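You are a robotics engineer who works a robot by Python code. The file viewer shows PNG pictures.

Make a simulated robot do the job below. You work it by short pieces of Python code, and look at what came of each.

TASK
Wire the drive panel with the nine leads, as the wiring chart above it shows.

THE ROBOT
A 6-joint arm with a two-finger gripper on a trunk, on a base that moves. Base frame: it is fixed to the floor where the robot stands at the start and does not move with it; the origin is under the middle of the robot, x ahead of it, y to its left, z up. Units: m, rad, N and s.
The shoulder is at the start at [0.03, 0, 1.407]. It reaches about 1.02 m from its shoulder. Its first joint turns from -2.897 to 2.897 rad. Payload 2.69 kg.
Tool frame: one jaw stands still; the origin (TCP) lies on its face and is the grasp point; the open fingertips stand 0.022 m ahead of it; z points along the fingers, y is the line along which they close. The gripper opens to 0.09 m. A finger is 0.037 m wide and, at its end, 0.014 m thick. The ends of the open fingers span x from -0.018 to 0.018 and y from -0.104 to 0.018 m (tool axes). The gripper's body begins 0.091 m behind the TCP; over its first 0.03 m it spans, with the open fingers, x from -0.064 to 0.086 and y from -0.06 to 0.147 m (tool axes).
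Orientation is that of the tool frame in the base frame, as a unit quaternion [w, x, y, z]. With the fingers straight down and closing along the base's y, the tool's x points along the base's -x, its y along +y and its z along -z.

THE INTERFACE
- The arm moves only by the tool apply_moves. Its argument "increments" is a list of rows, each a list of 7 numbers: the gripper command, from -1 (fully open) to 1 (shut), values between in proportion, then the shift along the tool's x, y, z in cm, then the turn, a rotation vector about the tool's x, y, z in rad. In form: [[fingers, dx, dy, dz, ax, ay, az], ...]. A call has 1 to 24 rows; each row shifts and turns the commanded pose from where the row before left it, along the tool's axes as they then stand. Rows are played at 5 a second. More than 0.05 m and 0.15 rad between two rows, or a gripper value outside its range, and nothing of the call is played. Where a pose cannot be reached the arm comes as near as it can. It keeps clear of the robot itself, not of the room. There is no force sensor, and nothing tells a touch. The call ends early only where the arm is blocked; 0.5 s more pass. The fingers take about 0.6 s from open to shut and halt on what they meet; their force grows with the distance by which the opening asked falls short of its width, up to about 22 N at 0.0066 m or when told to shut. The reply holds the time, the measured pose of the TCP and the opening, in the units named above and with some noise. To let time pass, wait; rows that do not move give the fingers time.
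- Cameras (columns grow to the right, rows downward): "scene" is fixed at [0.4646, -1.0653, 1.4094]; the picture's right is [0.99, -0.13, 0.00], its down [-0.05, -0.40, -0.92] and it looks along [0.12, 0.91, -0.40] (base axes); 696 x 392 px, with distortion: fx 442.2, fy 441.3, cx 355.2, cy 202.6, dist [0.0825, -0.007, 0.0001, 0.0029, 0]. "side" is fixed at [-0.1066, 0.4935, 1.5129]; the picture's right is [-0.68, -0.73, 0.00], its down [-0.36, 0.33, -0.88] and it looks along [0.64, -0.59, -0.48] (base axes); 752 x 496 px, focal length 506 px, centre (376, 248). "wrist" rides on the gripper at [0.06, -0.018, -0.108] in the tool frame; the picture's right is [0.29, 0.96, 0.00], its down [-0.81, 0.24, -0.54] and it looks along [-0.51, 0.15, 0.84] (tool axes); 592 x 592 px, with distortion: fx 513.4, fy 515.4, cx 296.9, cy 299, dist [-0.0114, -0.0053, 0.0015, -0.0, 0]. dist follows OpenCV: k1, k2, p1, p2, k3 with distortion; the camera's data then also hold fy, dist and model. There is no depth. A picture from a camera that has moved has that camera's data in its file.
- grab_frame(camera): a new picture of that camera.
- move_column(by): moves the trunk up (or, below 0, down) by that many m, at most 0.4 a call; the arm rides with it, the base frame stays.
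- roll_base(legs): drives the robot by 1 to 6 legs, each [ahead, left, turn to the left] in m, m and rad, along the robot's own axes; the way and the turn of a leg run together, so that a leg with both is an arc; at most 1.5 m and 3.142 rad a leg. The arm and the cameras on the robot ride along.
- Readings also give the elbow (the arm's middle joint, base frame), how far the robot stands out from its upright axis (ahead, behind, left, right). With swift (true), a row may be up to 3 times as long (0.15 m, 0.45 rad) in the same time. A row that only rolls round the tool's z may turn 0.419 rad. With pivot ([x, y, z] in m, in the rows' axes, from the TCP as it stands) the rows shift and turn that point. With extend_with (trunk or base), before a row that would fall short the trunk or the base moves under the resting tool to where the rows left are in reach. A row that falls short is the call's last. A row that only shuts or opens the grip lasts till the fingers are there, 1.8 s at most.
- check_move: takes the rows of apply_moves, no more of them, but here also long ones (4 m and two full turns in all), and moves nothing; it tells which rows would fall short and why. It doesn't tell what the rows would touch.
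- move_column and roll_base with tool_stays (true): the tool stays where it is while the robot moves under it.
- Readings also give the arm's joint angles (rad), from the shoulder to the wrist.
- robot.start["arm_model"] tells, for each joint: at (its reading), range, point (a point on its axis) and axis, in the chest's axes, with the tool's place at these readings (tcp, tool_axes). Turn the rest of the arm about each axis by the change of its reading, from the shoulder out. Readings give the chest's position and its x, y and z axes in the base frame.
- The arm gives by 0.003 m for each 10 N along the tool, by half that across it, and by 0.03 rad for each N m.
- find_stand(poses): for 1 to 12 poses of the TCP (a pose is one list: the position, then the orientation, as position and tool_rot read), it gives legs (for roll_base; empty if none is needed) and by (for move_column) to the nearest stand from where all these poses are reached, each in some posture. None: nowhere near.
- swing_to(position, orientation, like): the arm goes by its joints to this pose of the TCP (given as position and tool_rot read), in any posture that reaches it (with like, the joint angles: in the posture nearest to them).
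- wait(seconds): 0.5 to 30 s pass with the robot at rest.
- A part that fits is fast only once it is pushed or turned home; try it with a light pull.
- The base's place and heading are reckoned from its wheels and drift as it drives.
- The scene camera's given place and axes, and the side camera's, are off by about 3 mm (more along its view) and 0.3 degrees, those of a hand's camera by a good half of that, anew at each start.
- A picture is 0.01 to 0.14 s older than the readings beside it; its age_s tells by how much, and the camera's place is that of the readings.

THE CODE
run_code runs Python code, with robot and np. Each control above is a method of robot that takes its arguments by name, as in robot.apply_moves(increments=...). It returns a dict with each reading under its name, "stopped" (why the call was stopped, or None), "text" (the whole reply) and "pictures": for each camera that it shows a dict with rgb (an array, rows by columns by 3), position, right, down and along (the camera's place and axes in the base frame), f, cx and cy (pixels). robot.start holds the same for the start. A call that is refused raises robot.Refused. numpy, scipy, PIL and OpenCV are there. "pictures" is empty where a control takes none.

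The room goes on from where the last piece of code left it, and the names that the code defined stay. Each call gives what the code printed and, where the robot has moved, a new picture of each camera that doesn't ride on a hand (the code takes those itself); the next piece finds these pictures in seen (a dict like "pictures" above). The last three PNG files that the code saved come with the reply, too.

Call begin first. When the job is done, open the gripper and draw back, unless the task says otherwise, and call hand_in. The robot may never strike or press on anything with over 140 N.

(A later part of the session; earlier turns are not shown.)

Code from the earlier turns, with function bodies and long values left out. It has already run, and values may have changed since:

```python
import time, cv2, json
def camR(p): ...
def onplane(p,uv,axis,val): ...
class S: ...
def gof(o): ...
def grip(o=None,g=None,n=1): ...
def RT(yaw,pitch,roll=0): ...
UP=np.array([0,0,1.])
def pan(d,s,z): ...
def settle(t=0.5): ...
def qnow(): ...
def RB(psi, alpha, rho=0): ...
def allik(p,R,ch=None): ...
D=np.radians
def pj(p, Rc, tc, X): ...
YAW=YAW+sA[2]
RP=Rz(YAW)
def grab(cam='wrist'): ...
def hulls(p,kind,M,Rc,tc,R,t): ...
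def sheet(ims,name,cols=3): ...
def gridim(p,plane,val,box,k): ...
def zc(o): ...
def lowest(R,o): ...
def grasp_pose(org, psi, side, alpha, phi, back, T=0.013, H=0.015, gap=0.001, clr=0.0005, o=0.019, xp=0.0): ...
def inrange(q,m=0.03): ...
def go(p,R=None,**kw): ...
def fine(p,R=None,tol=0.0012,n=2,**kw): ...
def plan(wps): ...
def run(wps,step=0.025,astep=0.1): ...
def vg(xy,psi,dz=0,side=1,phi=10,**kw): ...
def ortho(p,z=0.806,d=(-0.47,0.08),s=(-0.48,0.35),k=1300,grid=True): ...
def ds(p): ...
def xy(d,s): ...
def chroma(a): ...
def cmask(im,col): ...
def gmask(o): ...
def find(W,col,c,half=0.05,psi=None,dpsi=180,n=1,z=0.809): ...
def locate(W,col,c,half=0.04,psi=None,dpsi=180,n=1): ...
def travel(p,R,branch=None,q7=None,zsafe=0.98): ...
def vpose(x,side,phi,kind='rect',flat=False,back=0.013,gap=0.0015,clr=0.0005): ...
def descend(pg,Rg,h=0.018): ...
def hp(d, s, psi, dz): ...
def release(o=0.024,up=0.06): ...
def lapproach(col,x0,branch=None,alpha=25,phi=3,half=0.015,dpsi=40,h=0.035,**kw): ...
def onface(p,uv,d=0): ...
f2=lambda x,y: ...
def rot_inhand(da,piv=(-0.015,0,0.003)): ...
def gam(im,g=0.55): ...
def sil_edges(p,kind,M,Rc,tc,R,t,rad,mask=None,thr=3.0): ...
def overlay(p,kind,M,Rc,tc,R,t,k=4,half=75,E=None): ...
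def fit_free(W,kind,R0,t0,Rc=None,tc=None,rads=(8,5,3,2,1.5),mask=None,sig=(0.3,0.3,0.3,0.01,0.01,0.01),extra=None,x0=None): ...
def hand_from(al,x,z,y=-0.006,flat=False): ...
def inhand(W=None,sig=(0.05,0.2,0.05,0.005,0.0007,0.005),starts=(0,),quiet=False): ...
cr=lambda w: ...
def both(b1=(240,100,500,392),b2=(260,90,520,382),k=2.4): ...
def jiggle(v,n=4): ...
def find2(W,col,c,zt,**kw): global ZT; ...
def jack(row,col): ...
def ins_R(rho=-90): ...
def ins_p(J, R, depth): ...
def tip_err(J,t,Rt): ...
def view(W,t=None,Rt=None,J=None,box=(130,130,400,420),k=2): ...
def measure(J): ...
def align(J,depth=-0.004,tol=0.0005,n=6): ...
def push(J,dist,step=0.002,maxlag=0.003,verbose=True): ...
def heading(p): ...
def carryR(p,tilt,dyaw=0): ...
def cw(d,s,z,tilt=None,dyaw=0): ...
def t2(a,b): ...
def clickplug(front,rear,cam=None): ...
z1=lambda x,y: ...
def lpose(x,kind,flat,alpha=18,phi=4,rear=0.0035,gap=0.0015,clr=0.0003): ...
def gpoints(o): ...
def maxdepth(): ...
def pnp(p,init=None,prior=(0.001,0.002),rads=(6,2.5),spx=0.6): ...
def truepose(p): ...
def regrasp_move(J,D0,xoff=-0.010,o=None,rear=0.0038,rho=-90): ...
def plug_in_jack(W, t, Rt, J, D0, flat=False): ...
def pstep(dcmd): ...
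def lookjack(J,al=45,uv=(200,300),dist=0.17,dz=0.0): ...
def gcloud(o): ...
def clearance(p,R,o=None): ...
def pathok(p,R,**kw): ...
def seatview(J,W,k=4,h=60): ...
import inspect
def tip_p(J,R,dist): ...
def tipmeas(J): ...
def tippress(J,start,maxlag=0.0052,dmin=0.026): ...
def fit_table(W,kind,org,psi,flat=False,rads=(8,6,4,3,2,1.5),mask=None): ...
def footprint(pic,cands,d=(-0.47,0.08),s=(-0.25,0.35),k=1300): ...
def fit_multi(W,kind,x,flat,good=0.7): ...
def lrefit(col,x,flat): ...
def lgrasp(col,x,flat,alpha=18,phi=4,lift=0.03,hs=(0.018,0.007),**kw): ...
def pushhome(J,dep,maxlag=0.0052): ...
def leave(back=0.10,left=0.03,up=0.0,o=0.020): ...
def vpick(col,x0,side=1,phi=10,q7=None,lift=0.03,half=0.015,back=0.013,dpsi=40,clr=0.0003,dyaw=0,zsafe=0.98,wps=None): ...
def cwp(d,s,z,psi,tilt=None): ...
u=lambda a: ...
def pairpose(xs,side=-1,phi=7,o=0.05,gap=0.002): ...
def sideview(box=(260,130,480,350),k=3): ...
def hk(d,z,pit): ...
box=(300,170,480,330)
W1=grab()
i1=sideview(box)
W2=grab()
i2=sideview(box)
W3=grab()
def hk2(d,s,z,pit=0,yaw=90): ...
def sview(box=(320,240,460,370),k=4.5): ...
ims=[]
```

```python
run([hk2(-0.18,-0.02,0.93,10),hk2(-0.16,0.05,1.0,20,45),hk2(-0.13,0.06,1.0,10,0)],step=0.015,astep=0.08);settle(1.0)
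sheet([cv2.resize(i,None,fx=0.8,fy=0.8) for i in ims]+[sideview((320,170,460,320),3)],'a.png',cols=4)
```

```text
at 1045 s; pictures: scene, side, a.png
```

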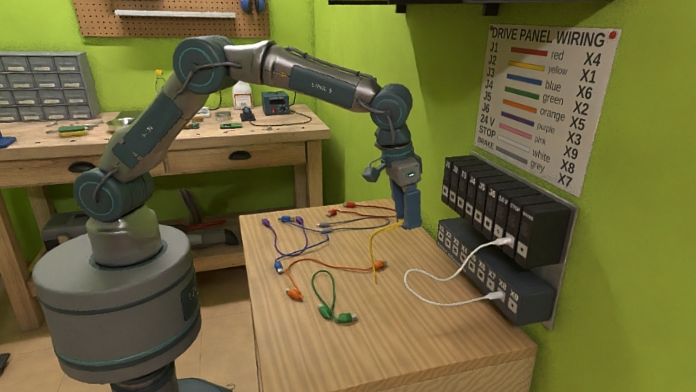

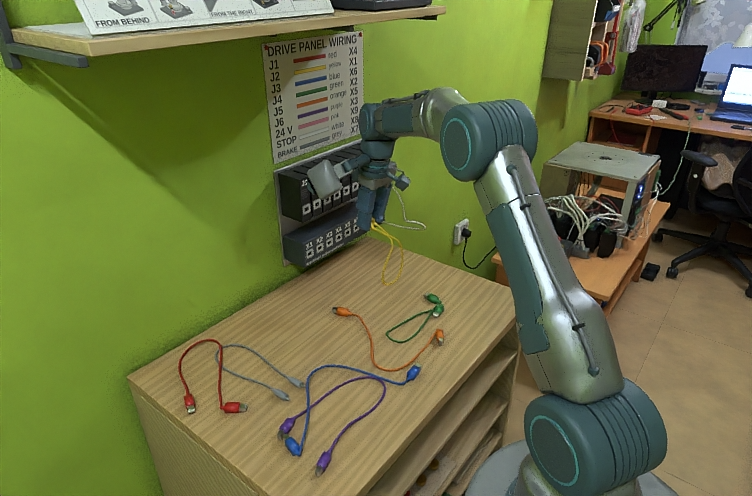

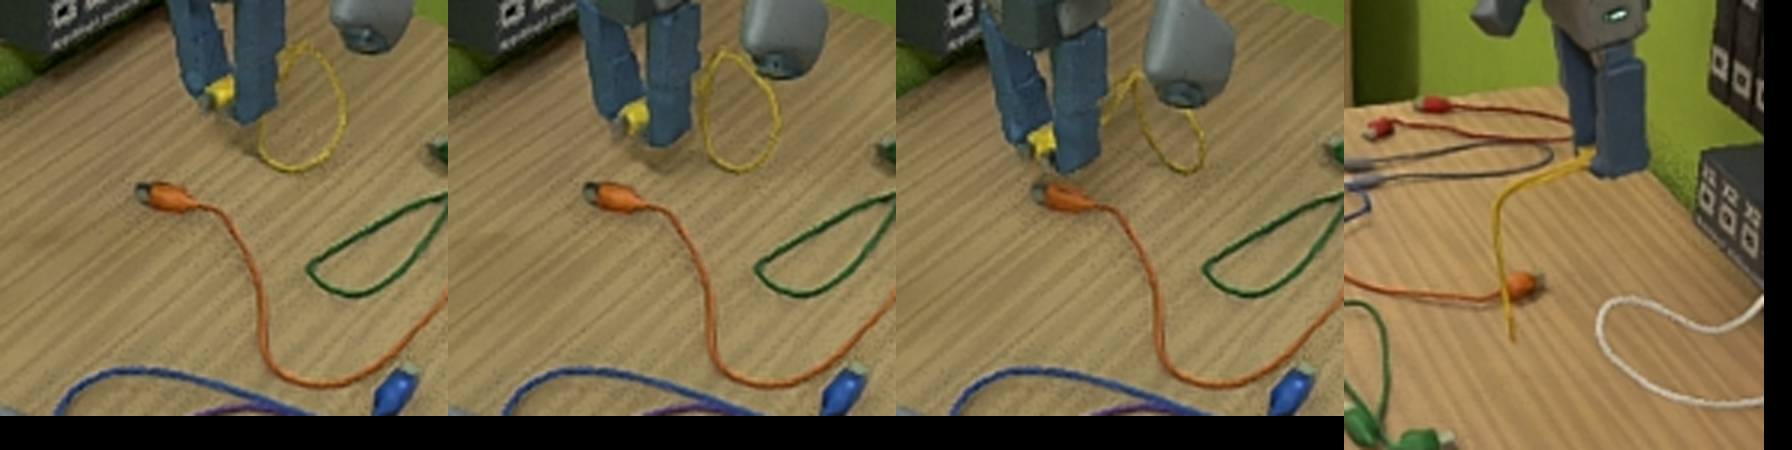

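```python
run([hp(-0.30,0.19,9.3,0.19),hp(-0.44,0.21,9.3,0.19),hp(-0.44,0.21,9.3,0.07),hp(-0.40,0.21,9.3,0.035),hp(-0.365,0.21,9.3,0.010),hp(-0.365,0.21,9.3,0.001)],step=0.012,astep=0.08);settle()
W=grab();sheet([W['rgb'],sview((440,220,580,350),4.5),sideview((230,290,380,392),4.5)],'a.png')
```

```text
at 1060 s; pictures: scene, side
```

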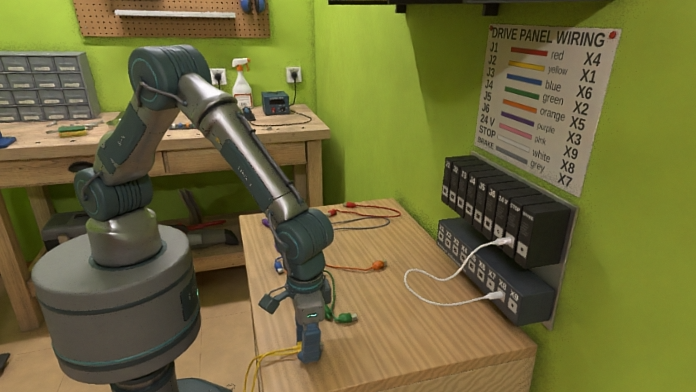

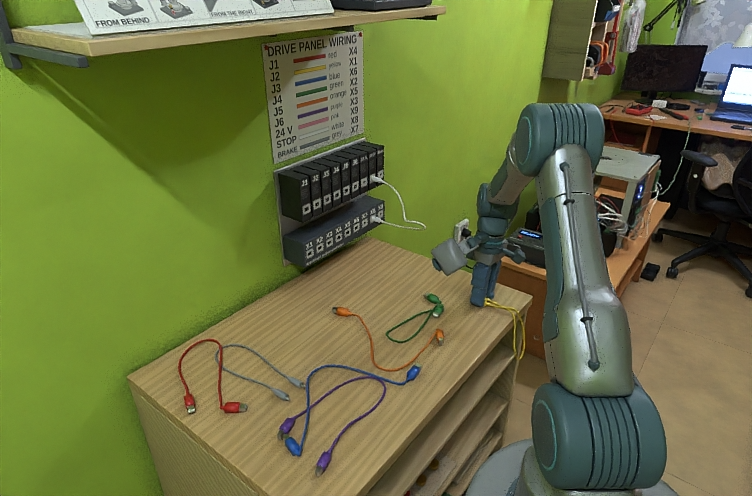

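```python
run([hp(-0.365,0.21,9.3,0.004),hp(-0.315,0.215,9.3,0.004),hp(-0.315,0.215,9.3,0.001)],step=0.006,astep=0.08);settle()
sheet([sview((440,240,580,370),4),sideview((220,290,370,392),4)],'a.png')
```

```text
at 1066 s; pictures: scene, side, a.png
```

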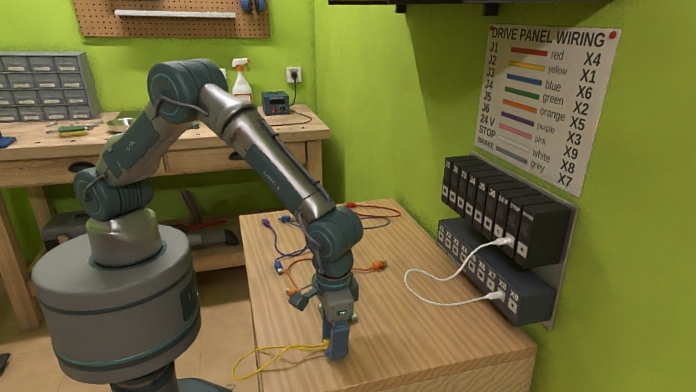

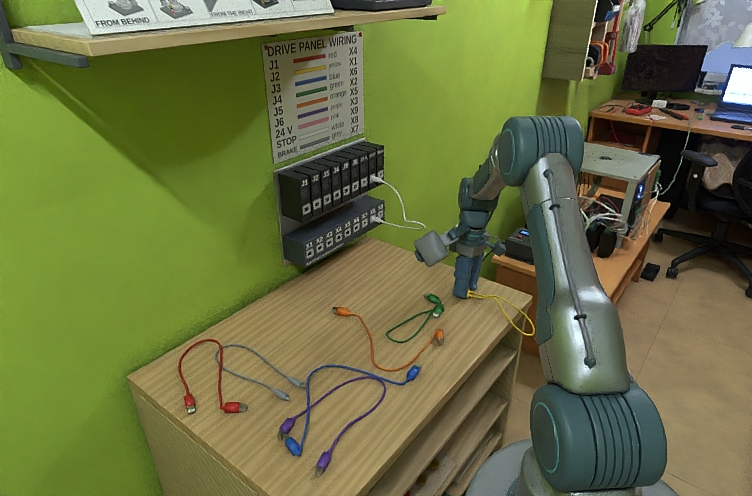

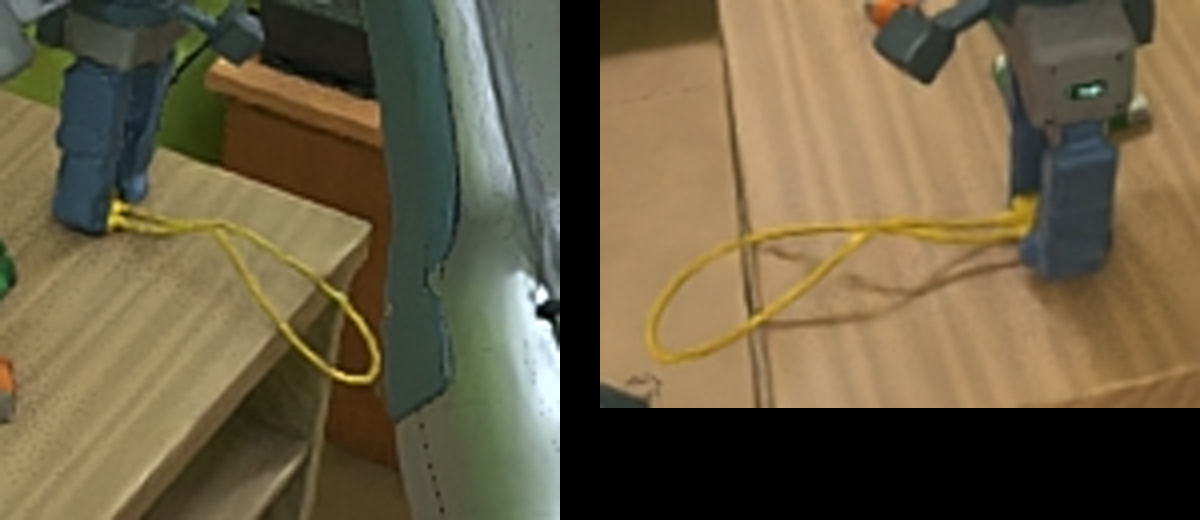

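```python
grip(0.028,n=3);grip(0.034,n=2);go(S.cp+[0,0,0.05],step=0.01);settle()
i1=sview((440,240,580,370),4);i2=sideview((220,290,370,392),4)
def tri(pairs):
    A_=np.zeros((3,3));b=np.zeros(3)
    for cam,uv in pairs:
        p1=onplane(cam,uv,2,cam['position'][2]-0.5);v=p1-cam['position'];v/=np.linalg.norm(v);M=np.eye(3)-np.outer(v,v);A_+=M;b+=M@cam['position']
    X=np.linalg.solve(A_,b);return X
for rho in(0,90,-90):
    R=RB(YAW,D(-10),D(rho));print(rho,[(q.round(2),bool(inrange(q))) for q in allik(pan(-0.50,0.22,0.79),R)])
sheet([i1,i2],'a.png')
```

```text
0 [(array([ 1.39,  1.2 ,  0.  ,  1.84, -1.53, -1.74, -3.04]), False), (array([1.39, 1.2 , 0.  , 1.84, 1.61, 1.74, 0.1 ]), True)]
90 [(array([ 1.39,  1.08,  0.  ,  2.03, -1.37, -1.57, -1.54]), True), (array([1.39, 1.08, 0.  , 2.03, 1.77, 1.57, 1.6 ]), True)]
-90 [(array([ 1.39,  1.13,  0.  ,  1.77, -1.72, -1.61,  1.81]), True), (array([ 1.39,  1.13,  0.  ,  1.77,  1.42,  1.61, -1.33]), True)]
at 1072 s; pictures: scene, side, a.png
```

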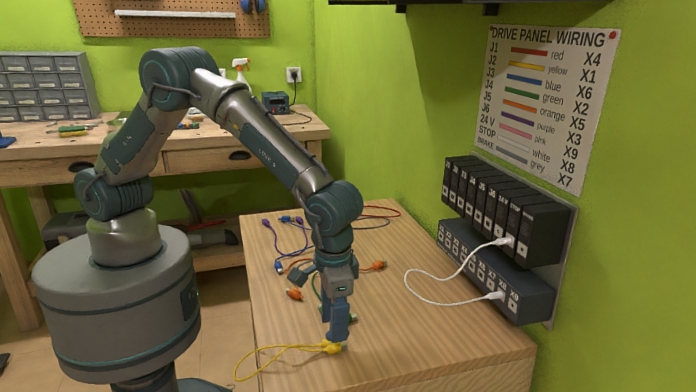

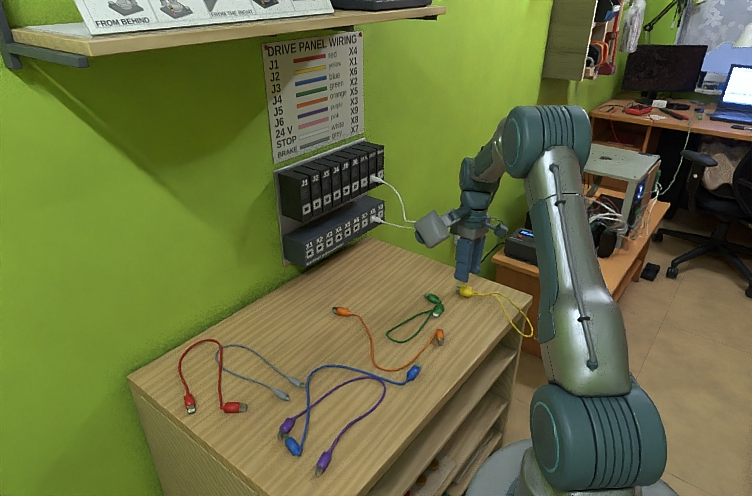

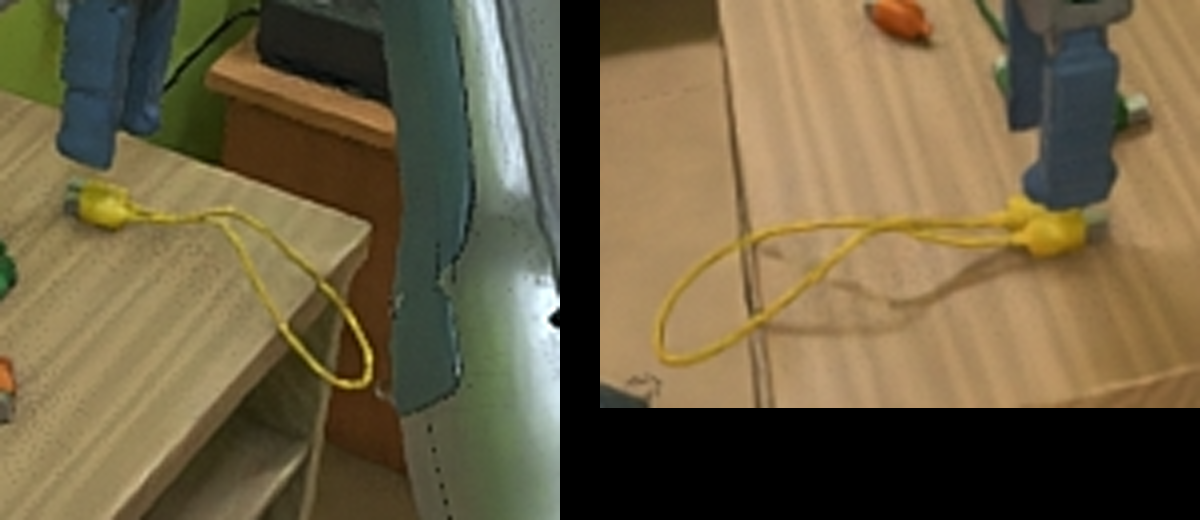

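```python
def P3(X): return np.r_[ds(X)[:2],X[2]].round(4)
tipX=tri([(S.B,(528,336.3)),(S.A,(235,373.8))]);print('tip',P3(tipX))
for a,b in[((511,322),(258,349.5)),((523,312),(258,370))]: print('edge',P3(tri([(S.B,a),(S.A,b)])))
grip(0.075)
R=RB(YAW,D(0),0);dt,st,zt=P3(tipX)
wps=[(S.cp+[0,0,0.05],S.cR),(pan(-0.48,0.25,0.93),RB(YAW+D(90),D(90),0)),(pan(-0.56,0.26,0.90),RB(YAW+D(20),D(50),0)),(pan(dt-0.045,st+0.035,zt+0.02),R),(pan(dt-0.03,st+0.035,zt+0.005),R)]
print(plan(wps));run(wps,step=0.025,astep=0.12);settle()
W=grab();sheet([W['rgb'],sideview((170,290,370,392),4)],'a.png')
```

```text
tip [-0.513   0.1816  0.7716]
edge [-0.4699  0.1669  0.8029]
edge [-0.4752  0.2203  0.8029]
(True, array([1.4879, 1.1299, 0.    , 1.8925, 1.4926, 1.5815, 0.1188]))
at 1082 s; pictures: scene, side, a.png
```

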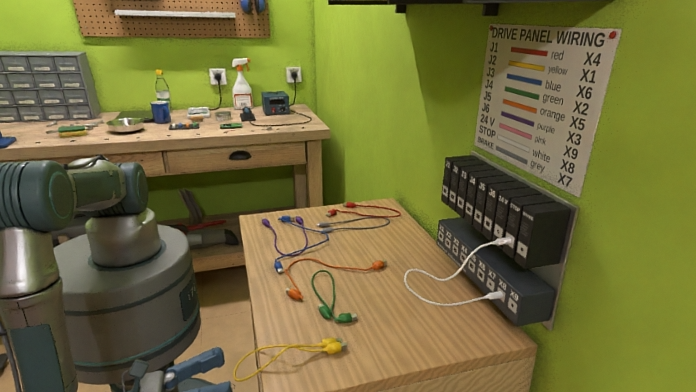

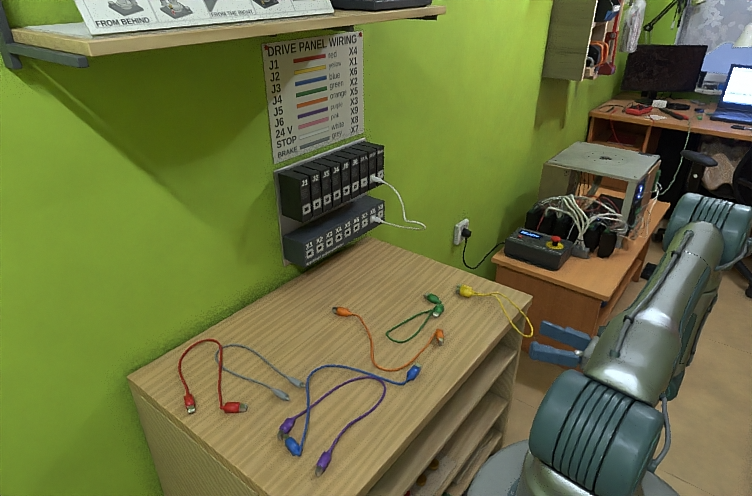

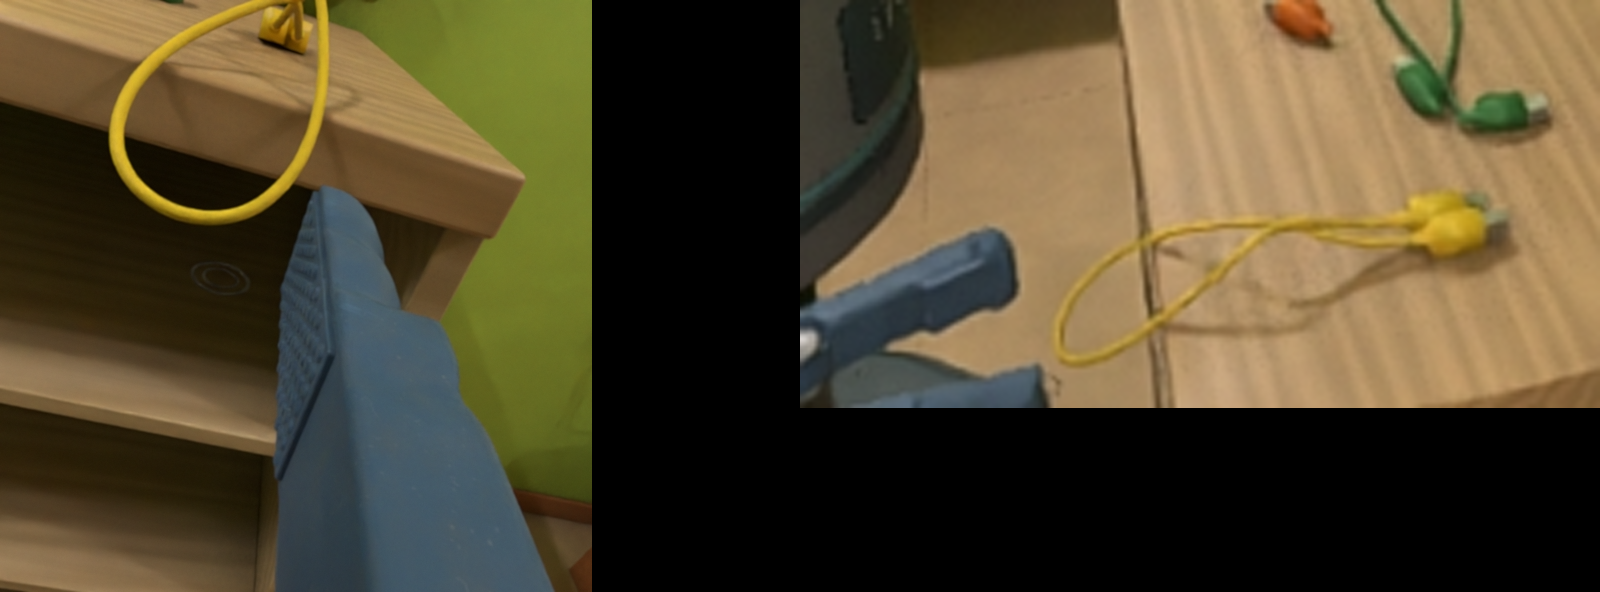

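```python
R=RB(YAW-D(12),D(-10),0);C=pan(-0.499,0.185,0.782)
def sq(o,C,R): return C+R[:,1]*(o/2)-R[:,2]*0.003
run([(sq(0.07,C,R)-R[:,2]*0.03,R),(sq(0.07,C,R),R)],step=0.008,astep=0.06);settle();ims=[grab()['rgb']]
def squeeze(C,R,o0,o1):
    for o in np.arange(o0,o1-1e-6,-0.005): go(sq(o,C,R),R,g=gof(o),nmin=2)
    settle()
squeeze(C,R,0.065,0.025);ims.append(grab()['rgb'])
sheet(ims+[sideview((200,290,350,392),4)],'a.png')
```

```text
at 1092 s; pictures: scene, side, a.png
```

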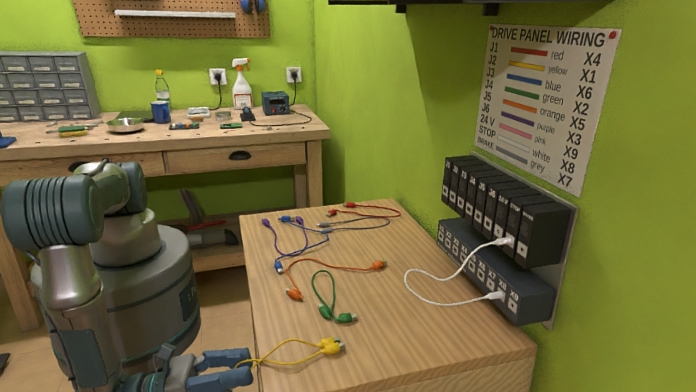

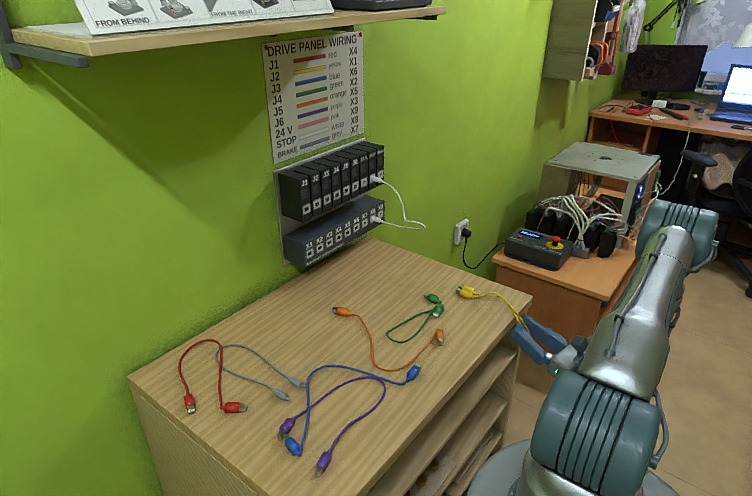

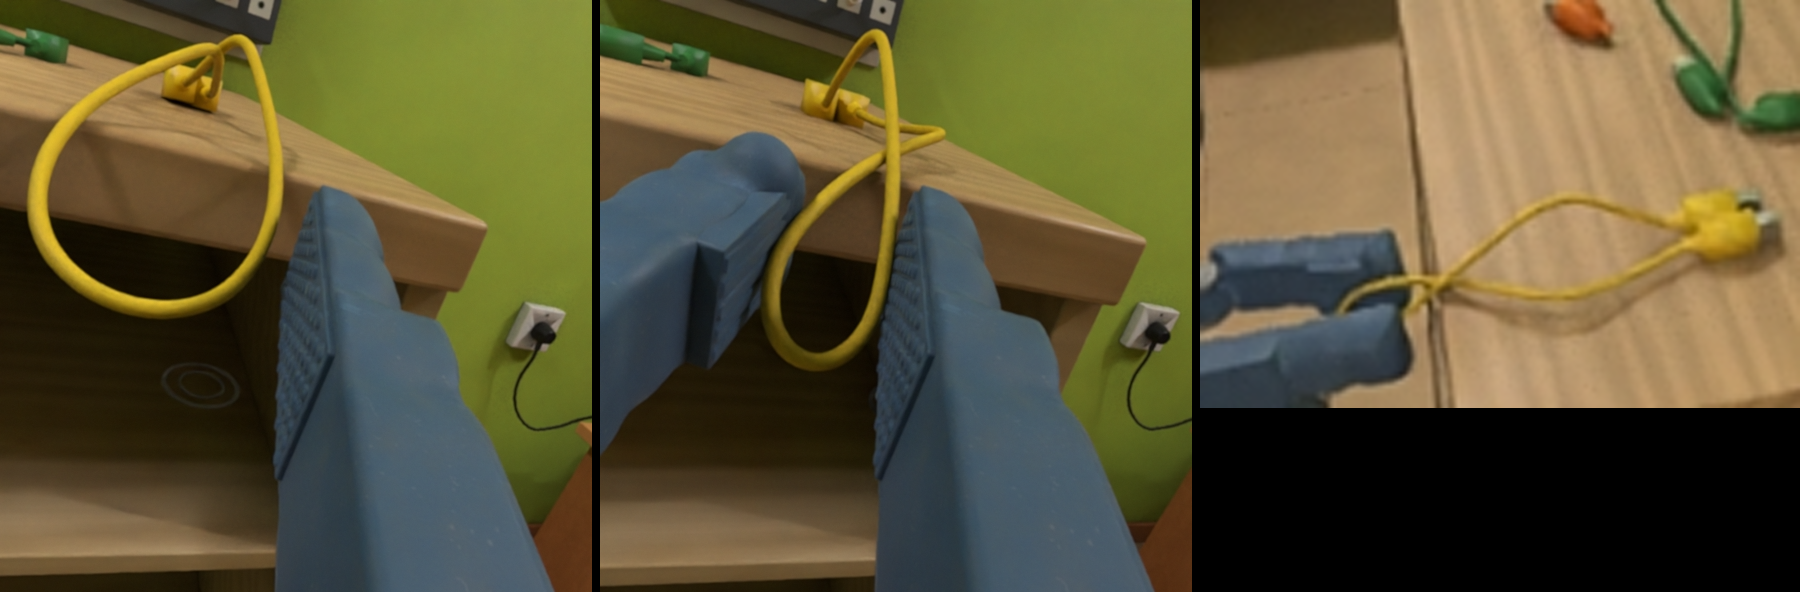

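```python
C2=C-np.array([np.cos(YAW-D(12)),np.sin(YAW-D(12)),0])*0.022
squeeze(C,R,0.020,0.020);go(sq(0.020,C2,R),R,step=0.004);squeeze(C2,R,0.016,0.016);ims=[grab()['rgb']]
go(sq(0.03,C2,R),R,g=gof(0.03),nmin=3);go(sq(0.05,C2,R),R,g=gof(0.05),nmin=3);settle();ims.append(grab()['rgb'])
sheet(ims+[sideview((200,290,350,392),4)],'a.png')
```

```text
at 1100 s; pictures: scene, side, a.png
```

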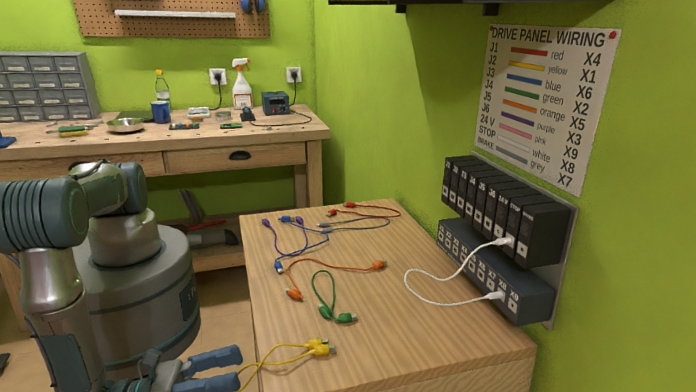

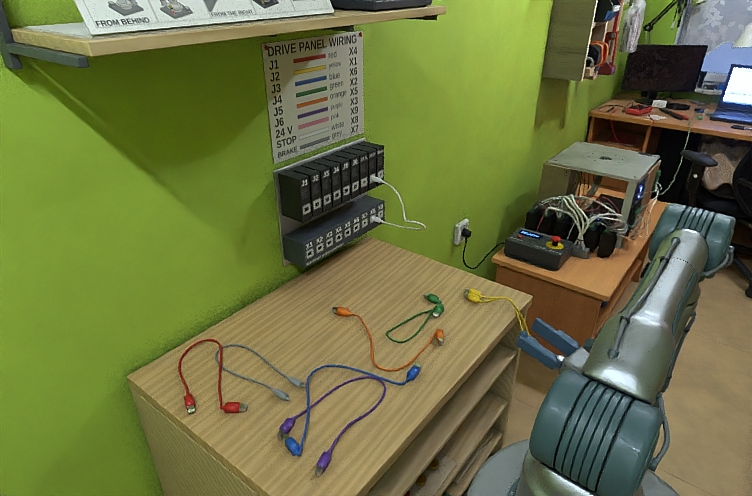

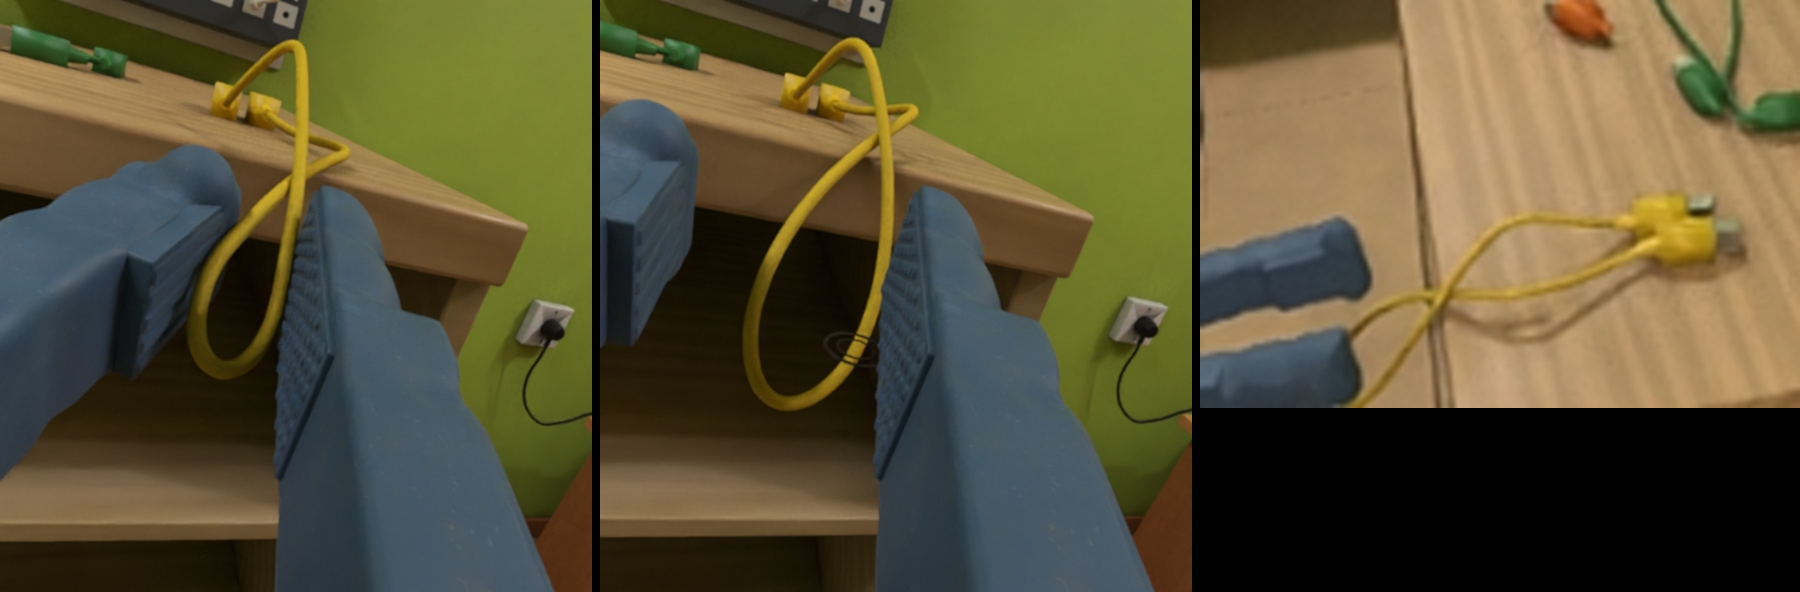

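```python
p0=S.cp.copy();go(p0-R[:,2]*0.04+[0,0,-0.005],R,step=0.01);settle();Wa=grab()
R90=RB(YAW-D(12),D(-25),D(90));pz=pan(-0.565,0.185,0.735)
run([(pz,R90)],step=0.015,astep=0.12);settle();Wb=grab();print(qnow())
sheet([Wa['rgb'],Wb['rgb'],sview((460,260,580,390),4.5)],'a.png')
```

```text
[1.442 1.246 0.    2.279 2.149 1.789 1.257]
at 1106 s; pictures: scene, side, a.png
```

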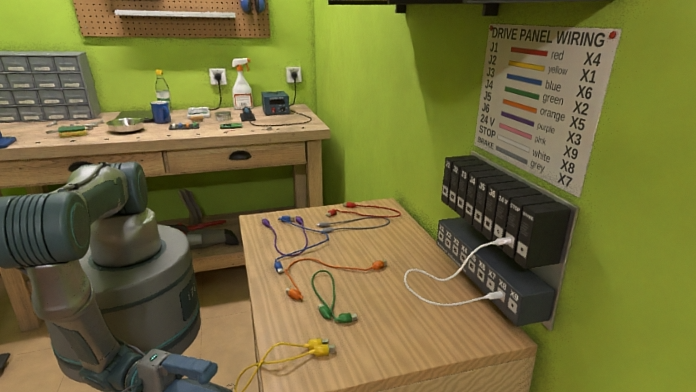

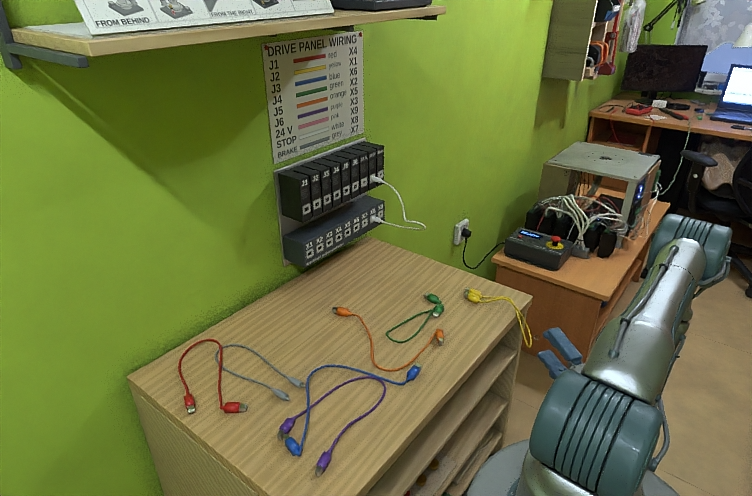

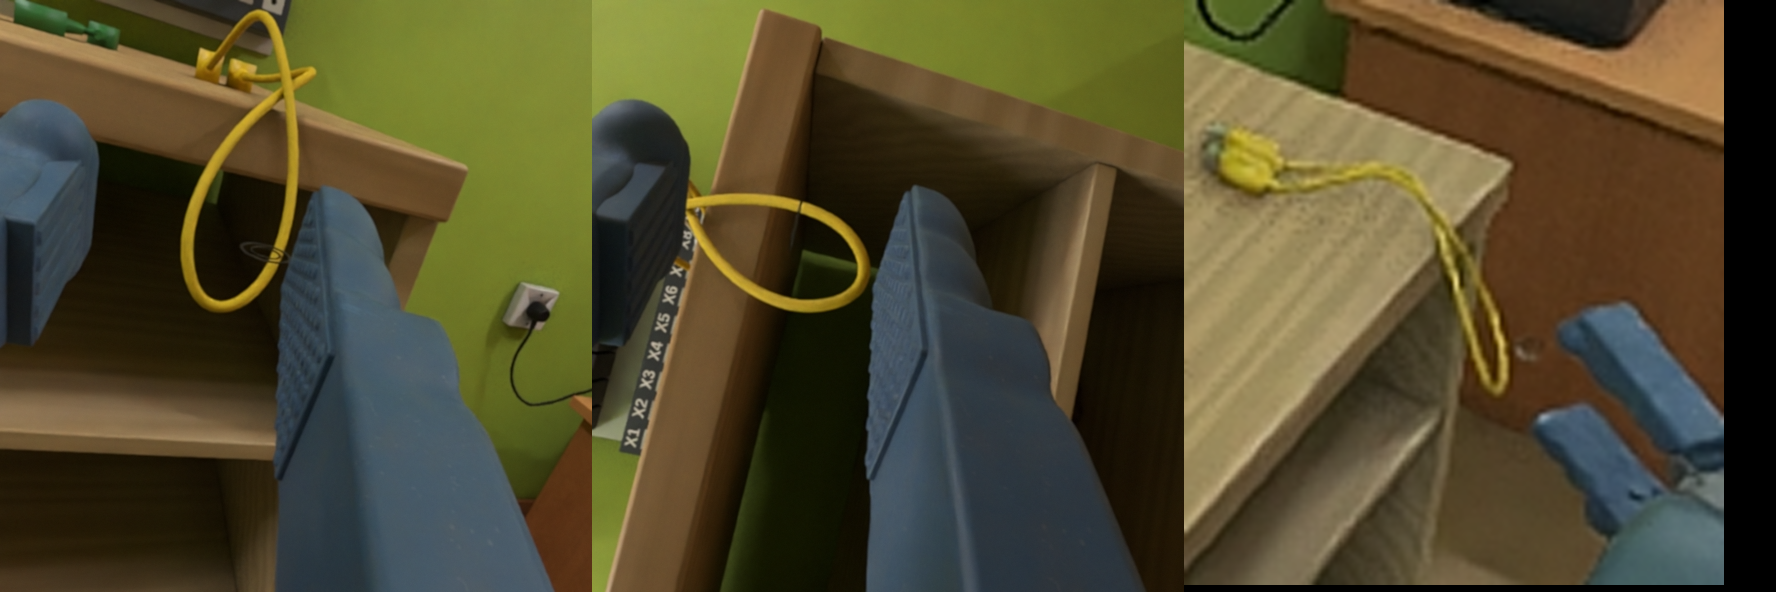

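```python
def ray(cam,uv):
    for ax in(2,0,1):
        p1=onplane(cam,uv,ax,cam['position'][ax]+0.3*np.sign(cam['along'][ax]));v=p1-cam['position'];v/=np.linalg.norm(v)
        return v*np.sign(v@cam['along'])
def curve3(A,ua,B,ub,rng=(0.08,0.3)):
    ub=np.array(ub,float);ub=np.vstack([np.linspace(ub[i],ub[i+1],20) for i in range(len(ub)-1)]);out=[]
    for uv in ua:
        v=ray(A,uv);X=A['position']+np.linspace(*rng,600)[:,None]*v;u_=pj(B,camR(B),B['position'],X)
        dd=np.linalg.norm(u_[:,None]-ub[None],axis=2).min(1);i=dd.argmin();out.append(X[i]);print(uv,P3(X[i]),'%.1f'%dd[i])
    return np.array(out)
Lft=curve3(Wa,[(245,120),(215,165),(193,210),(187,250),(195,288),(222,305)],Wb,[(271,262),(268,280),(255,295),(235,303),(210,305),(165,290),(125,255),(100,215)])
Rgt=curve3(Wa,[(292,150),(290,200),(275,255),(250,295)],Wb,[(100,205),(160,200),(210,207),(250,230),(266,248),(271,262),(268,280)])
X=np.vstack([Lft,Rgt]);n=np.linalg.svd(X-X.mean(0))[2];print(P3(X.mean(0)),n@RP)
```

```text
Traceback (most recent call last):
  File "code146", line 3, in ray
    p1=onplane(cam,uv,ax,cam['position'][ax]+0.3*np.sign(cam['along'][ax]));v=p1-cam['position'];v/=np.linalg.norm(v)
  File "code2", line 26, in onplane
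    v=ray(p,uv);o=np.array(p['position'])
  File "code146", line 3, in ray
    p1=onplane(cam,uv,ax,cam['position'][ax]+0.3*np.sign(cam['along'][ax]));v=p1-cam['position'];v/=np.linalg.norm(v)
  File "code2", line 26, in onplane
    v=ray(p,uv);o=np.array(p['position'])
RecursionError: maximum recursion depth exceeded
at 1106 s; pictures: none, as the robot has not moved
```

```python
import linecache,ast
src=''.join(linecache.getlines(onplane.__code__.co_filename))
for nd in ast.parse(src).body:
    if isinstance(nd,ast.FunctionDef) and nd.name=='ray': s_=ast.get_source_segment(src,nd);print(s_);exec(s_,globals())
def curve3(A,ua,B,ub,rng=(0.08,0.3)):
    ub=np.array(ub,float);ub=np.vstack([np.linspace(ub[i],ub[i+1],20) for i in range(len(ub)-1)]);out=[]
    for uv in ua:
        v=ray(A,uv);v=v/np.linalg.norm(v);X=A['position']+np.linspace(*rng,600)[:,None]*v;u_=pj(B,camR(B),B['position'],X)
        dd=np.linalg.norm(u_[:,None]-ub[None],axis=2).min(1);i=dd.argmin();out.append(X[i]);print(uv,P3(X[i]),'%.1f'%dd[i])
    return np.array(out)
Lft=curve3(Wa,[(245,120),(215,165),(193,210),(187,250),(195,288),(222,305)],Wb,[(271,262),(268,280),(255,295),(235,303),(210,305),(165,290),(125,255),(100,215)])
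Rgt=curve3(Wa,[(292,150),(290,200),(275,255),(250,295)],Wb,[(100,205),(160,200),(210,207),(250,230),(266,248),(271,262),(268,280)])
X=np.vstack([Lft,Rgt]);n=np.linalg.svd(X-X.mean(0))[2];print(P3(X.mean(0)),n@RP)
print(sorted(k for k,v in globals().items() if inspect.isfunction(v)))
```

```text
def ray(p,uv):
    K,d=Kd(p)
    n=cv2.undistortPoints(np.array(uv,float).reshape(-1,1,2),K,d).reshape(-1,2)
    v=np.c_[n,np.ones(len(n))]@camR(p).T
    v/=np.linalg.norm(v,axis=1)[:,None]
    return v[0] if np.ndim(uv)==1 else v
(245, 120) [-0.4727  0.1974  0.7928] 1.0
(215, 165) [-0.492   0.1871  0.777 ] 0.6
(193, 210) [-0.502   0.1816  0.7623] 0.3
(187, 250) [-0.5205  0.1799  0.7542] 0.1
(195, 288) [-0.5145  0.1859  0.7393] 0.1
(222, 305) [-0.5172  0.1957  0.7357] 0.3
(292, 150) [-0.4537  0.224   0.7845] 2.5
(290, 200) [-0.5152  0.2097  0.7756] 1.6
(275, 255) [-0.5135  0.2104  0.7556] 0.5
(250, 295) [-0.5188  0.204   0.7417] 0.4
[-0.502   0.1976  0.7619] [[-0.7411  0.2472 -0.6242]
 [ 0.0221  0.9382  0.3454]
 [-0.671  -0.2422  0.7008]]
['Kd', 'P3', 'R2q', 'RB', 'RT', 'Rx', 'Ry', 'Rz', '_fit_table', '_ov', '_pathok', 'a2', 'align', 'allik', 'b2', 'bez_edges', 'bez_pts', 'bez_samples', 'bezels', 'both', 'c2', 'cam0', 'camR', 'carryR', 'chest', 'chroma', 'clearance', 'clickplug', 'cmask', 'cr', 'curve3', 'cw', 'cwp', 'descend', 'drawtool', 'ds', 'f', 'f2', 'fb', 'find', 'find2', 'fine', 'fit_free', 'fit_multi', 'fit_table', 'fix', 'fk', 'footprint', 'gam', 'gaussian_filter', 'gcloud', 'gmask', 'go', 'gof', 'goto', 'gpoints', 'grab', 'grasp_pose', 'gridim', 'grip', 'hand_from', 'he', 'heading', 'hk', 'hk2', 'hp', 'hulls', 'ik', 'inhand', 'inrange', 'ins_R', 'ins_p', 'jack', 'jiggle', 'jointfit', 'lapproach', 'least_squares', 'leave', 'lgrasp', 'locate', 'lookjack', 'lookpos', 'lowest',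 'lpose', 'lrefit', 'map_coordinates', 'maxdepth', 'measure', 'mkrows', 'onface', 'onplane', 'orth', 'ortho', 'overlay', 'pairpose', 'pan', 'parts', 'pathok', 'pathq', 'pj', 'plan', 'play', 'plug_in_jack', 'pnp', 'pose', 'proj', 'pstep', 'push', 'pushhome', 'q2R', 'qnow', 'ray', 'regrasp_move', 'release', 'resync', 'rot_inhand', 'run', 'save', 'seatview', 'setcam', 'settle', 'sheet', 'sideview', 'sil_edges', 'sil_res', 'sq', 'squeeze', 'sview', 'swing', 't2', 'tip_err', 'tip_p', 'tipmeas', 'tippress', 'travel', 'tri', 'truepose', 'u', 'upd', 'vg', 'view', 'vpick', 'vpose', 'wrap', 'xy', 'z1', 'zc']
at 1106 s; pictures: none, as the robot has not moved
```

```python
R=RB(YAW-D(10),D(-35),D(-10));C=pan(-0.511,0.196,0.757)
run([(sq(0.05,C,R)-R[:,2]*0.05,R),(sq(0.05,C,R),R)],step=0.01,astep=0.12);settle();ims=[grab()['rgb']];print(qnow())
squeeze(C,R,0.045,0.010);ims.append(grab()['rgb'])
go(sq(0.025,C,R),R,g=gof(0.025),nmin=3);go(sq(0.045,C,R),R,g=gof(0.045),nmin=3);settle();ims.append(grab()['rgb'])
sheet(ims,'a.png')
```

```text
Traceback (most recent call last):
  File "code148", line 2, in <module>
    run([(sq(0.05,C,R)-R[:,2]*0.05,R),(sq(0.05,C,R),R)],step=0.01,astep=0.12);settle();ims=[grab()['rgb']];print(qnow())
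    ~~~^^^^^^^^^^^^^^^^^^^^^^^^^^^^^^^^^^^^^^^^^^^^^^^^^^^^^^^^^^^^^^^^^^^^^^
  File "code31", line 10, in run
    if not ok: raise Fail('plan not ok %s'%q)
               ^^^^^^^^^^^^^^^^^^^^^^^^^^^^^^
Fail: plan not ok [ 1.4283  1.5611  0.      1.546   1.6283  2.1688 -0.1708]
at 1106 s; pictures: none, as the robot has not moved
```

```python
R=RB(YAW-D(10),D(-18),D(0));C=pan(-0.512,0.196,0.756)
run([(sq(0.05,C,R)-R[:,2]*0.05,R),(sq(0.05,C,R),R)],step=0.01,astep=0.12);settle();ims=[grab()['rgb']];print(qnow())
squeeze(C,R,0.045,0.010);ims.append(grab()['rgb'])
go(sq(0.025,C,R),R,g=gof(0.025),nmin=3);go(sq(0.045,C,R),R,g=gof(0.045),nmin=3);settle();ims.append(grab()['rgb'])
sheet(ims,'a.png')
```

```text
[ 1.396  1.347  0.     1.827  1.749  1.894 -0.028]
at 1121 s; pictures: scene, side, a.png
```

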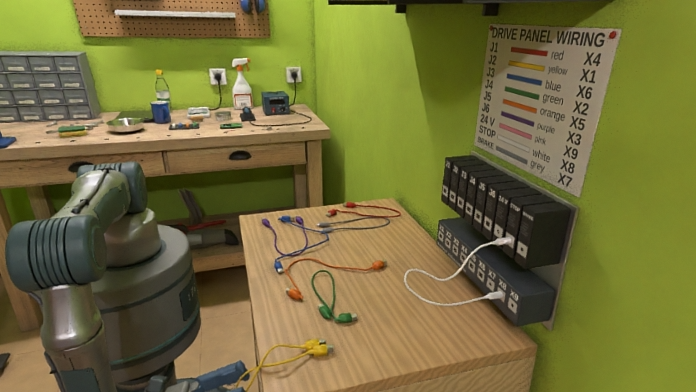

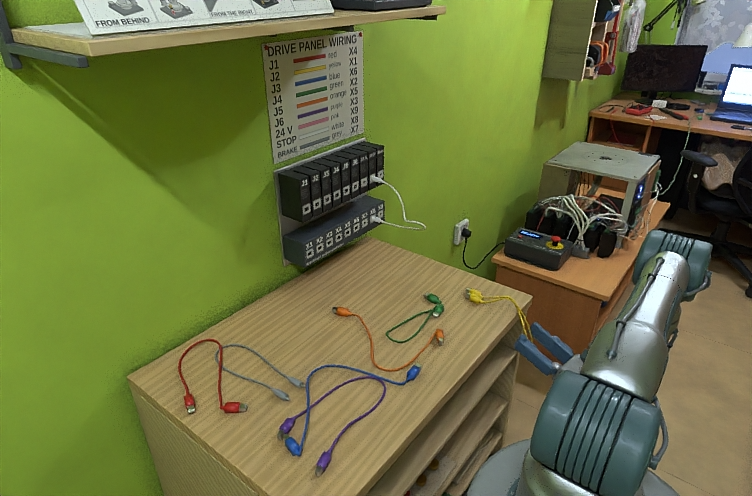

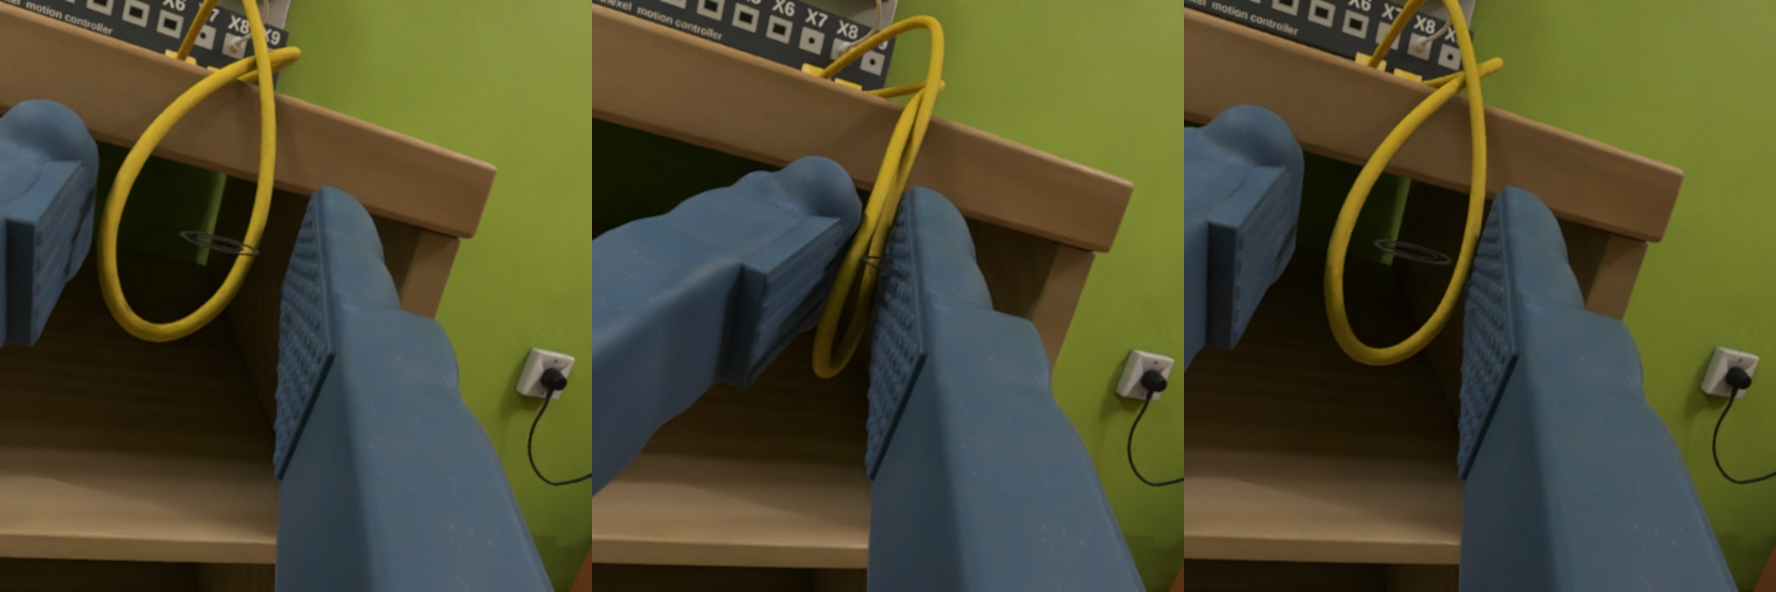

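```python
R=RB(YAW-D(10),D(-22),D(28));C=pan(-0.514,0.198,0.754)
run([(sq(0.045,C,R),R)],step=0.005,astep=0.06);settle();ims=[grab()['rgb']];print(qnow())
squeeze(C,R,0.040,0.010);ims.append(grab()['rgb'])
go(sq(0.025,C,R),R,g=gof(0.025),nmin=3);go(sq(0.045,C,R),R,g=gof(0.045),nmin=3);settle();Wa=grab();ims.append(Wa['rgb'])
sheet(ims,'a.png')
```

```text
[1.367 1.386 0.    1.908 1.925 1.962 0.379]
at 1132 s; pictures: scene, side, a.png
```

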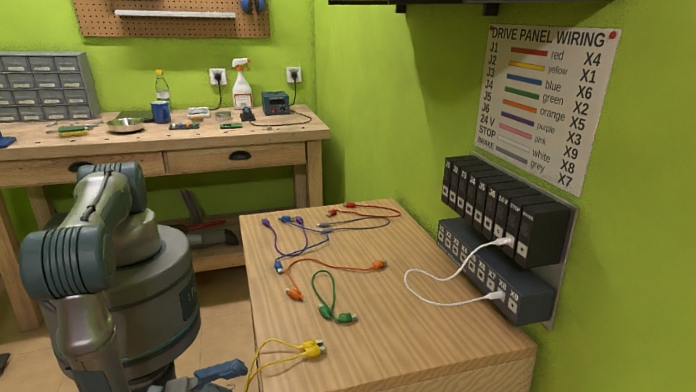

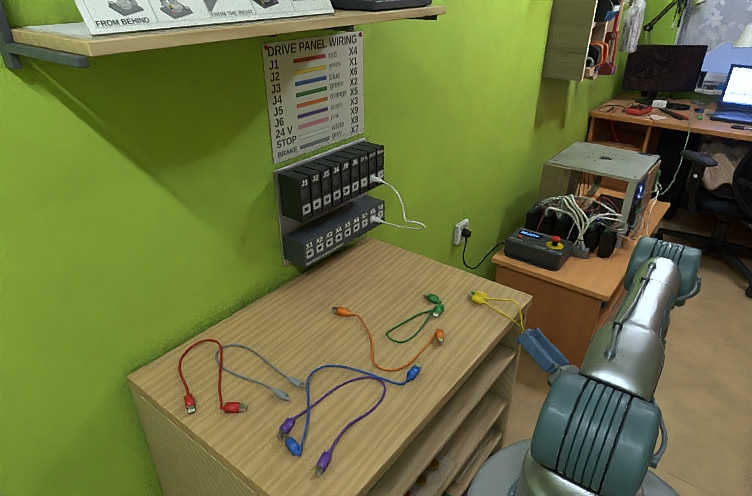

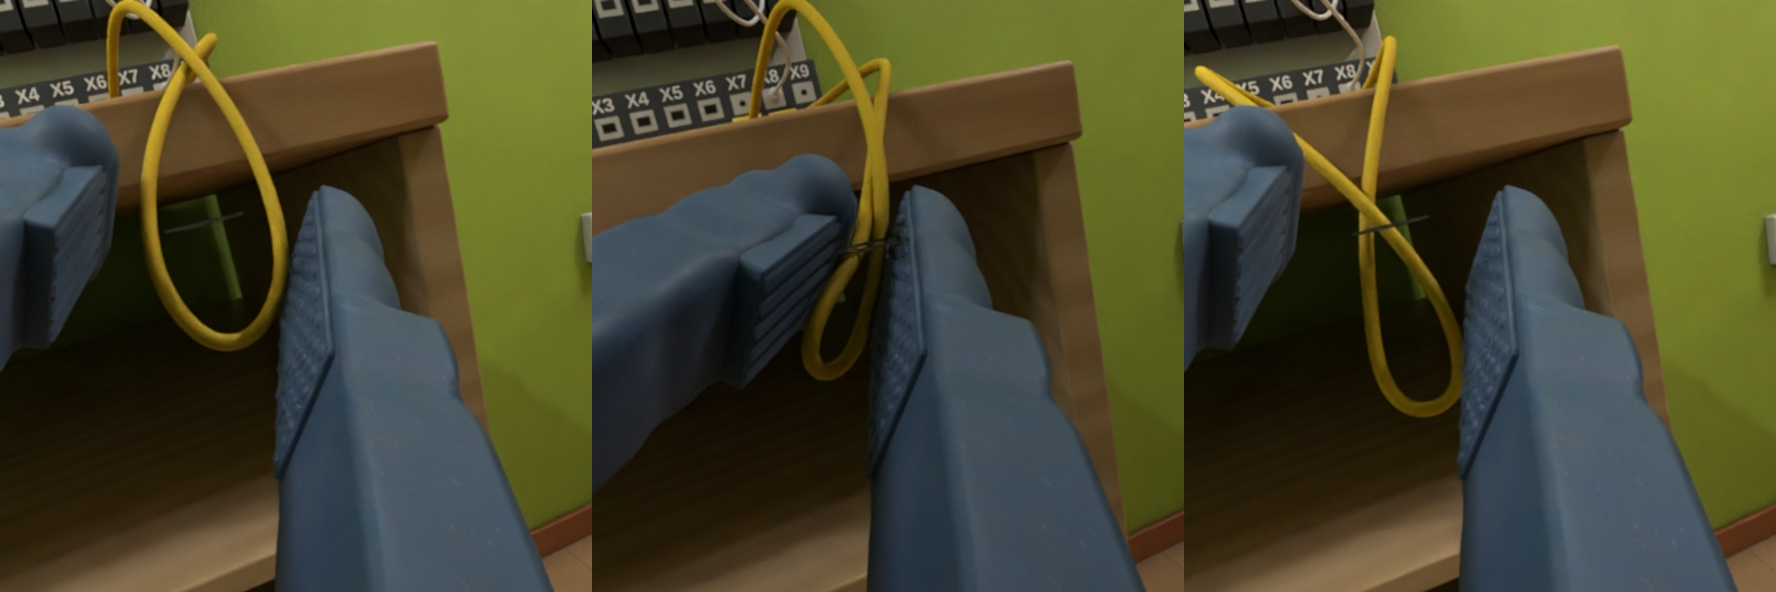

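```python
run([(S.cp-R[:,2]*0.045-UP*0.005,R)],step=0.008);settle();Wa=grab()
R90=RB(YAW-D(10),D(-28),D(90))
run([(pan(-0.555,0.195,0.705),R90)],step=0.012,astep=0.1);settle();Wb=grab();print(qnow())
sheet([Wa['rgb'],Wb['rgb'],sview((460,270,580,400),4.5)],'a.png')
```

```text
[1.398 1.318 0.    2.203 2.208 1.803 1.272]
at 1137 s; pictures: scene, side, a.png
```

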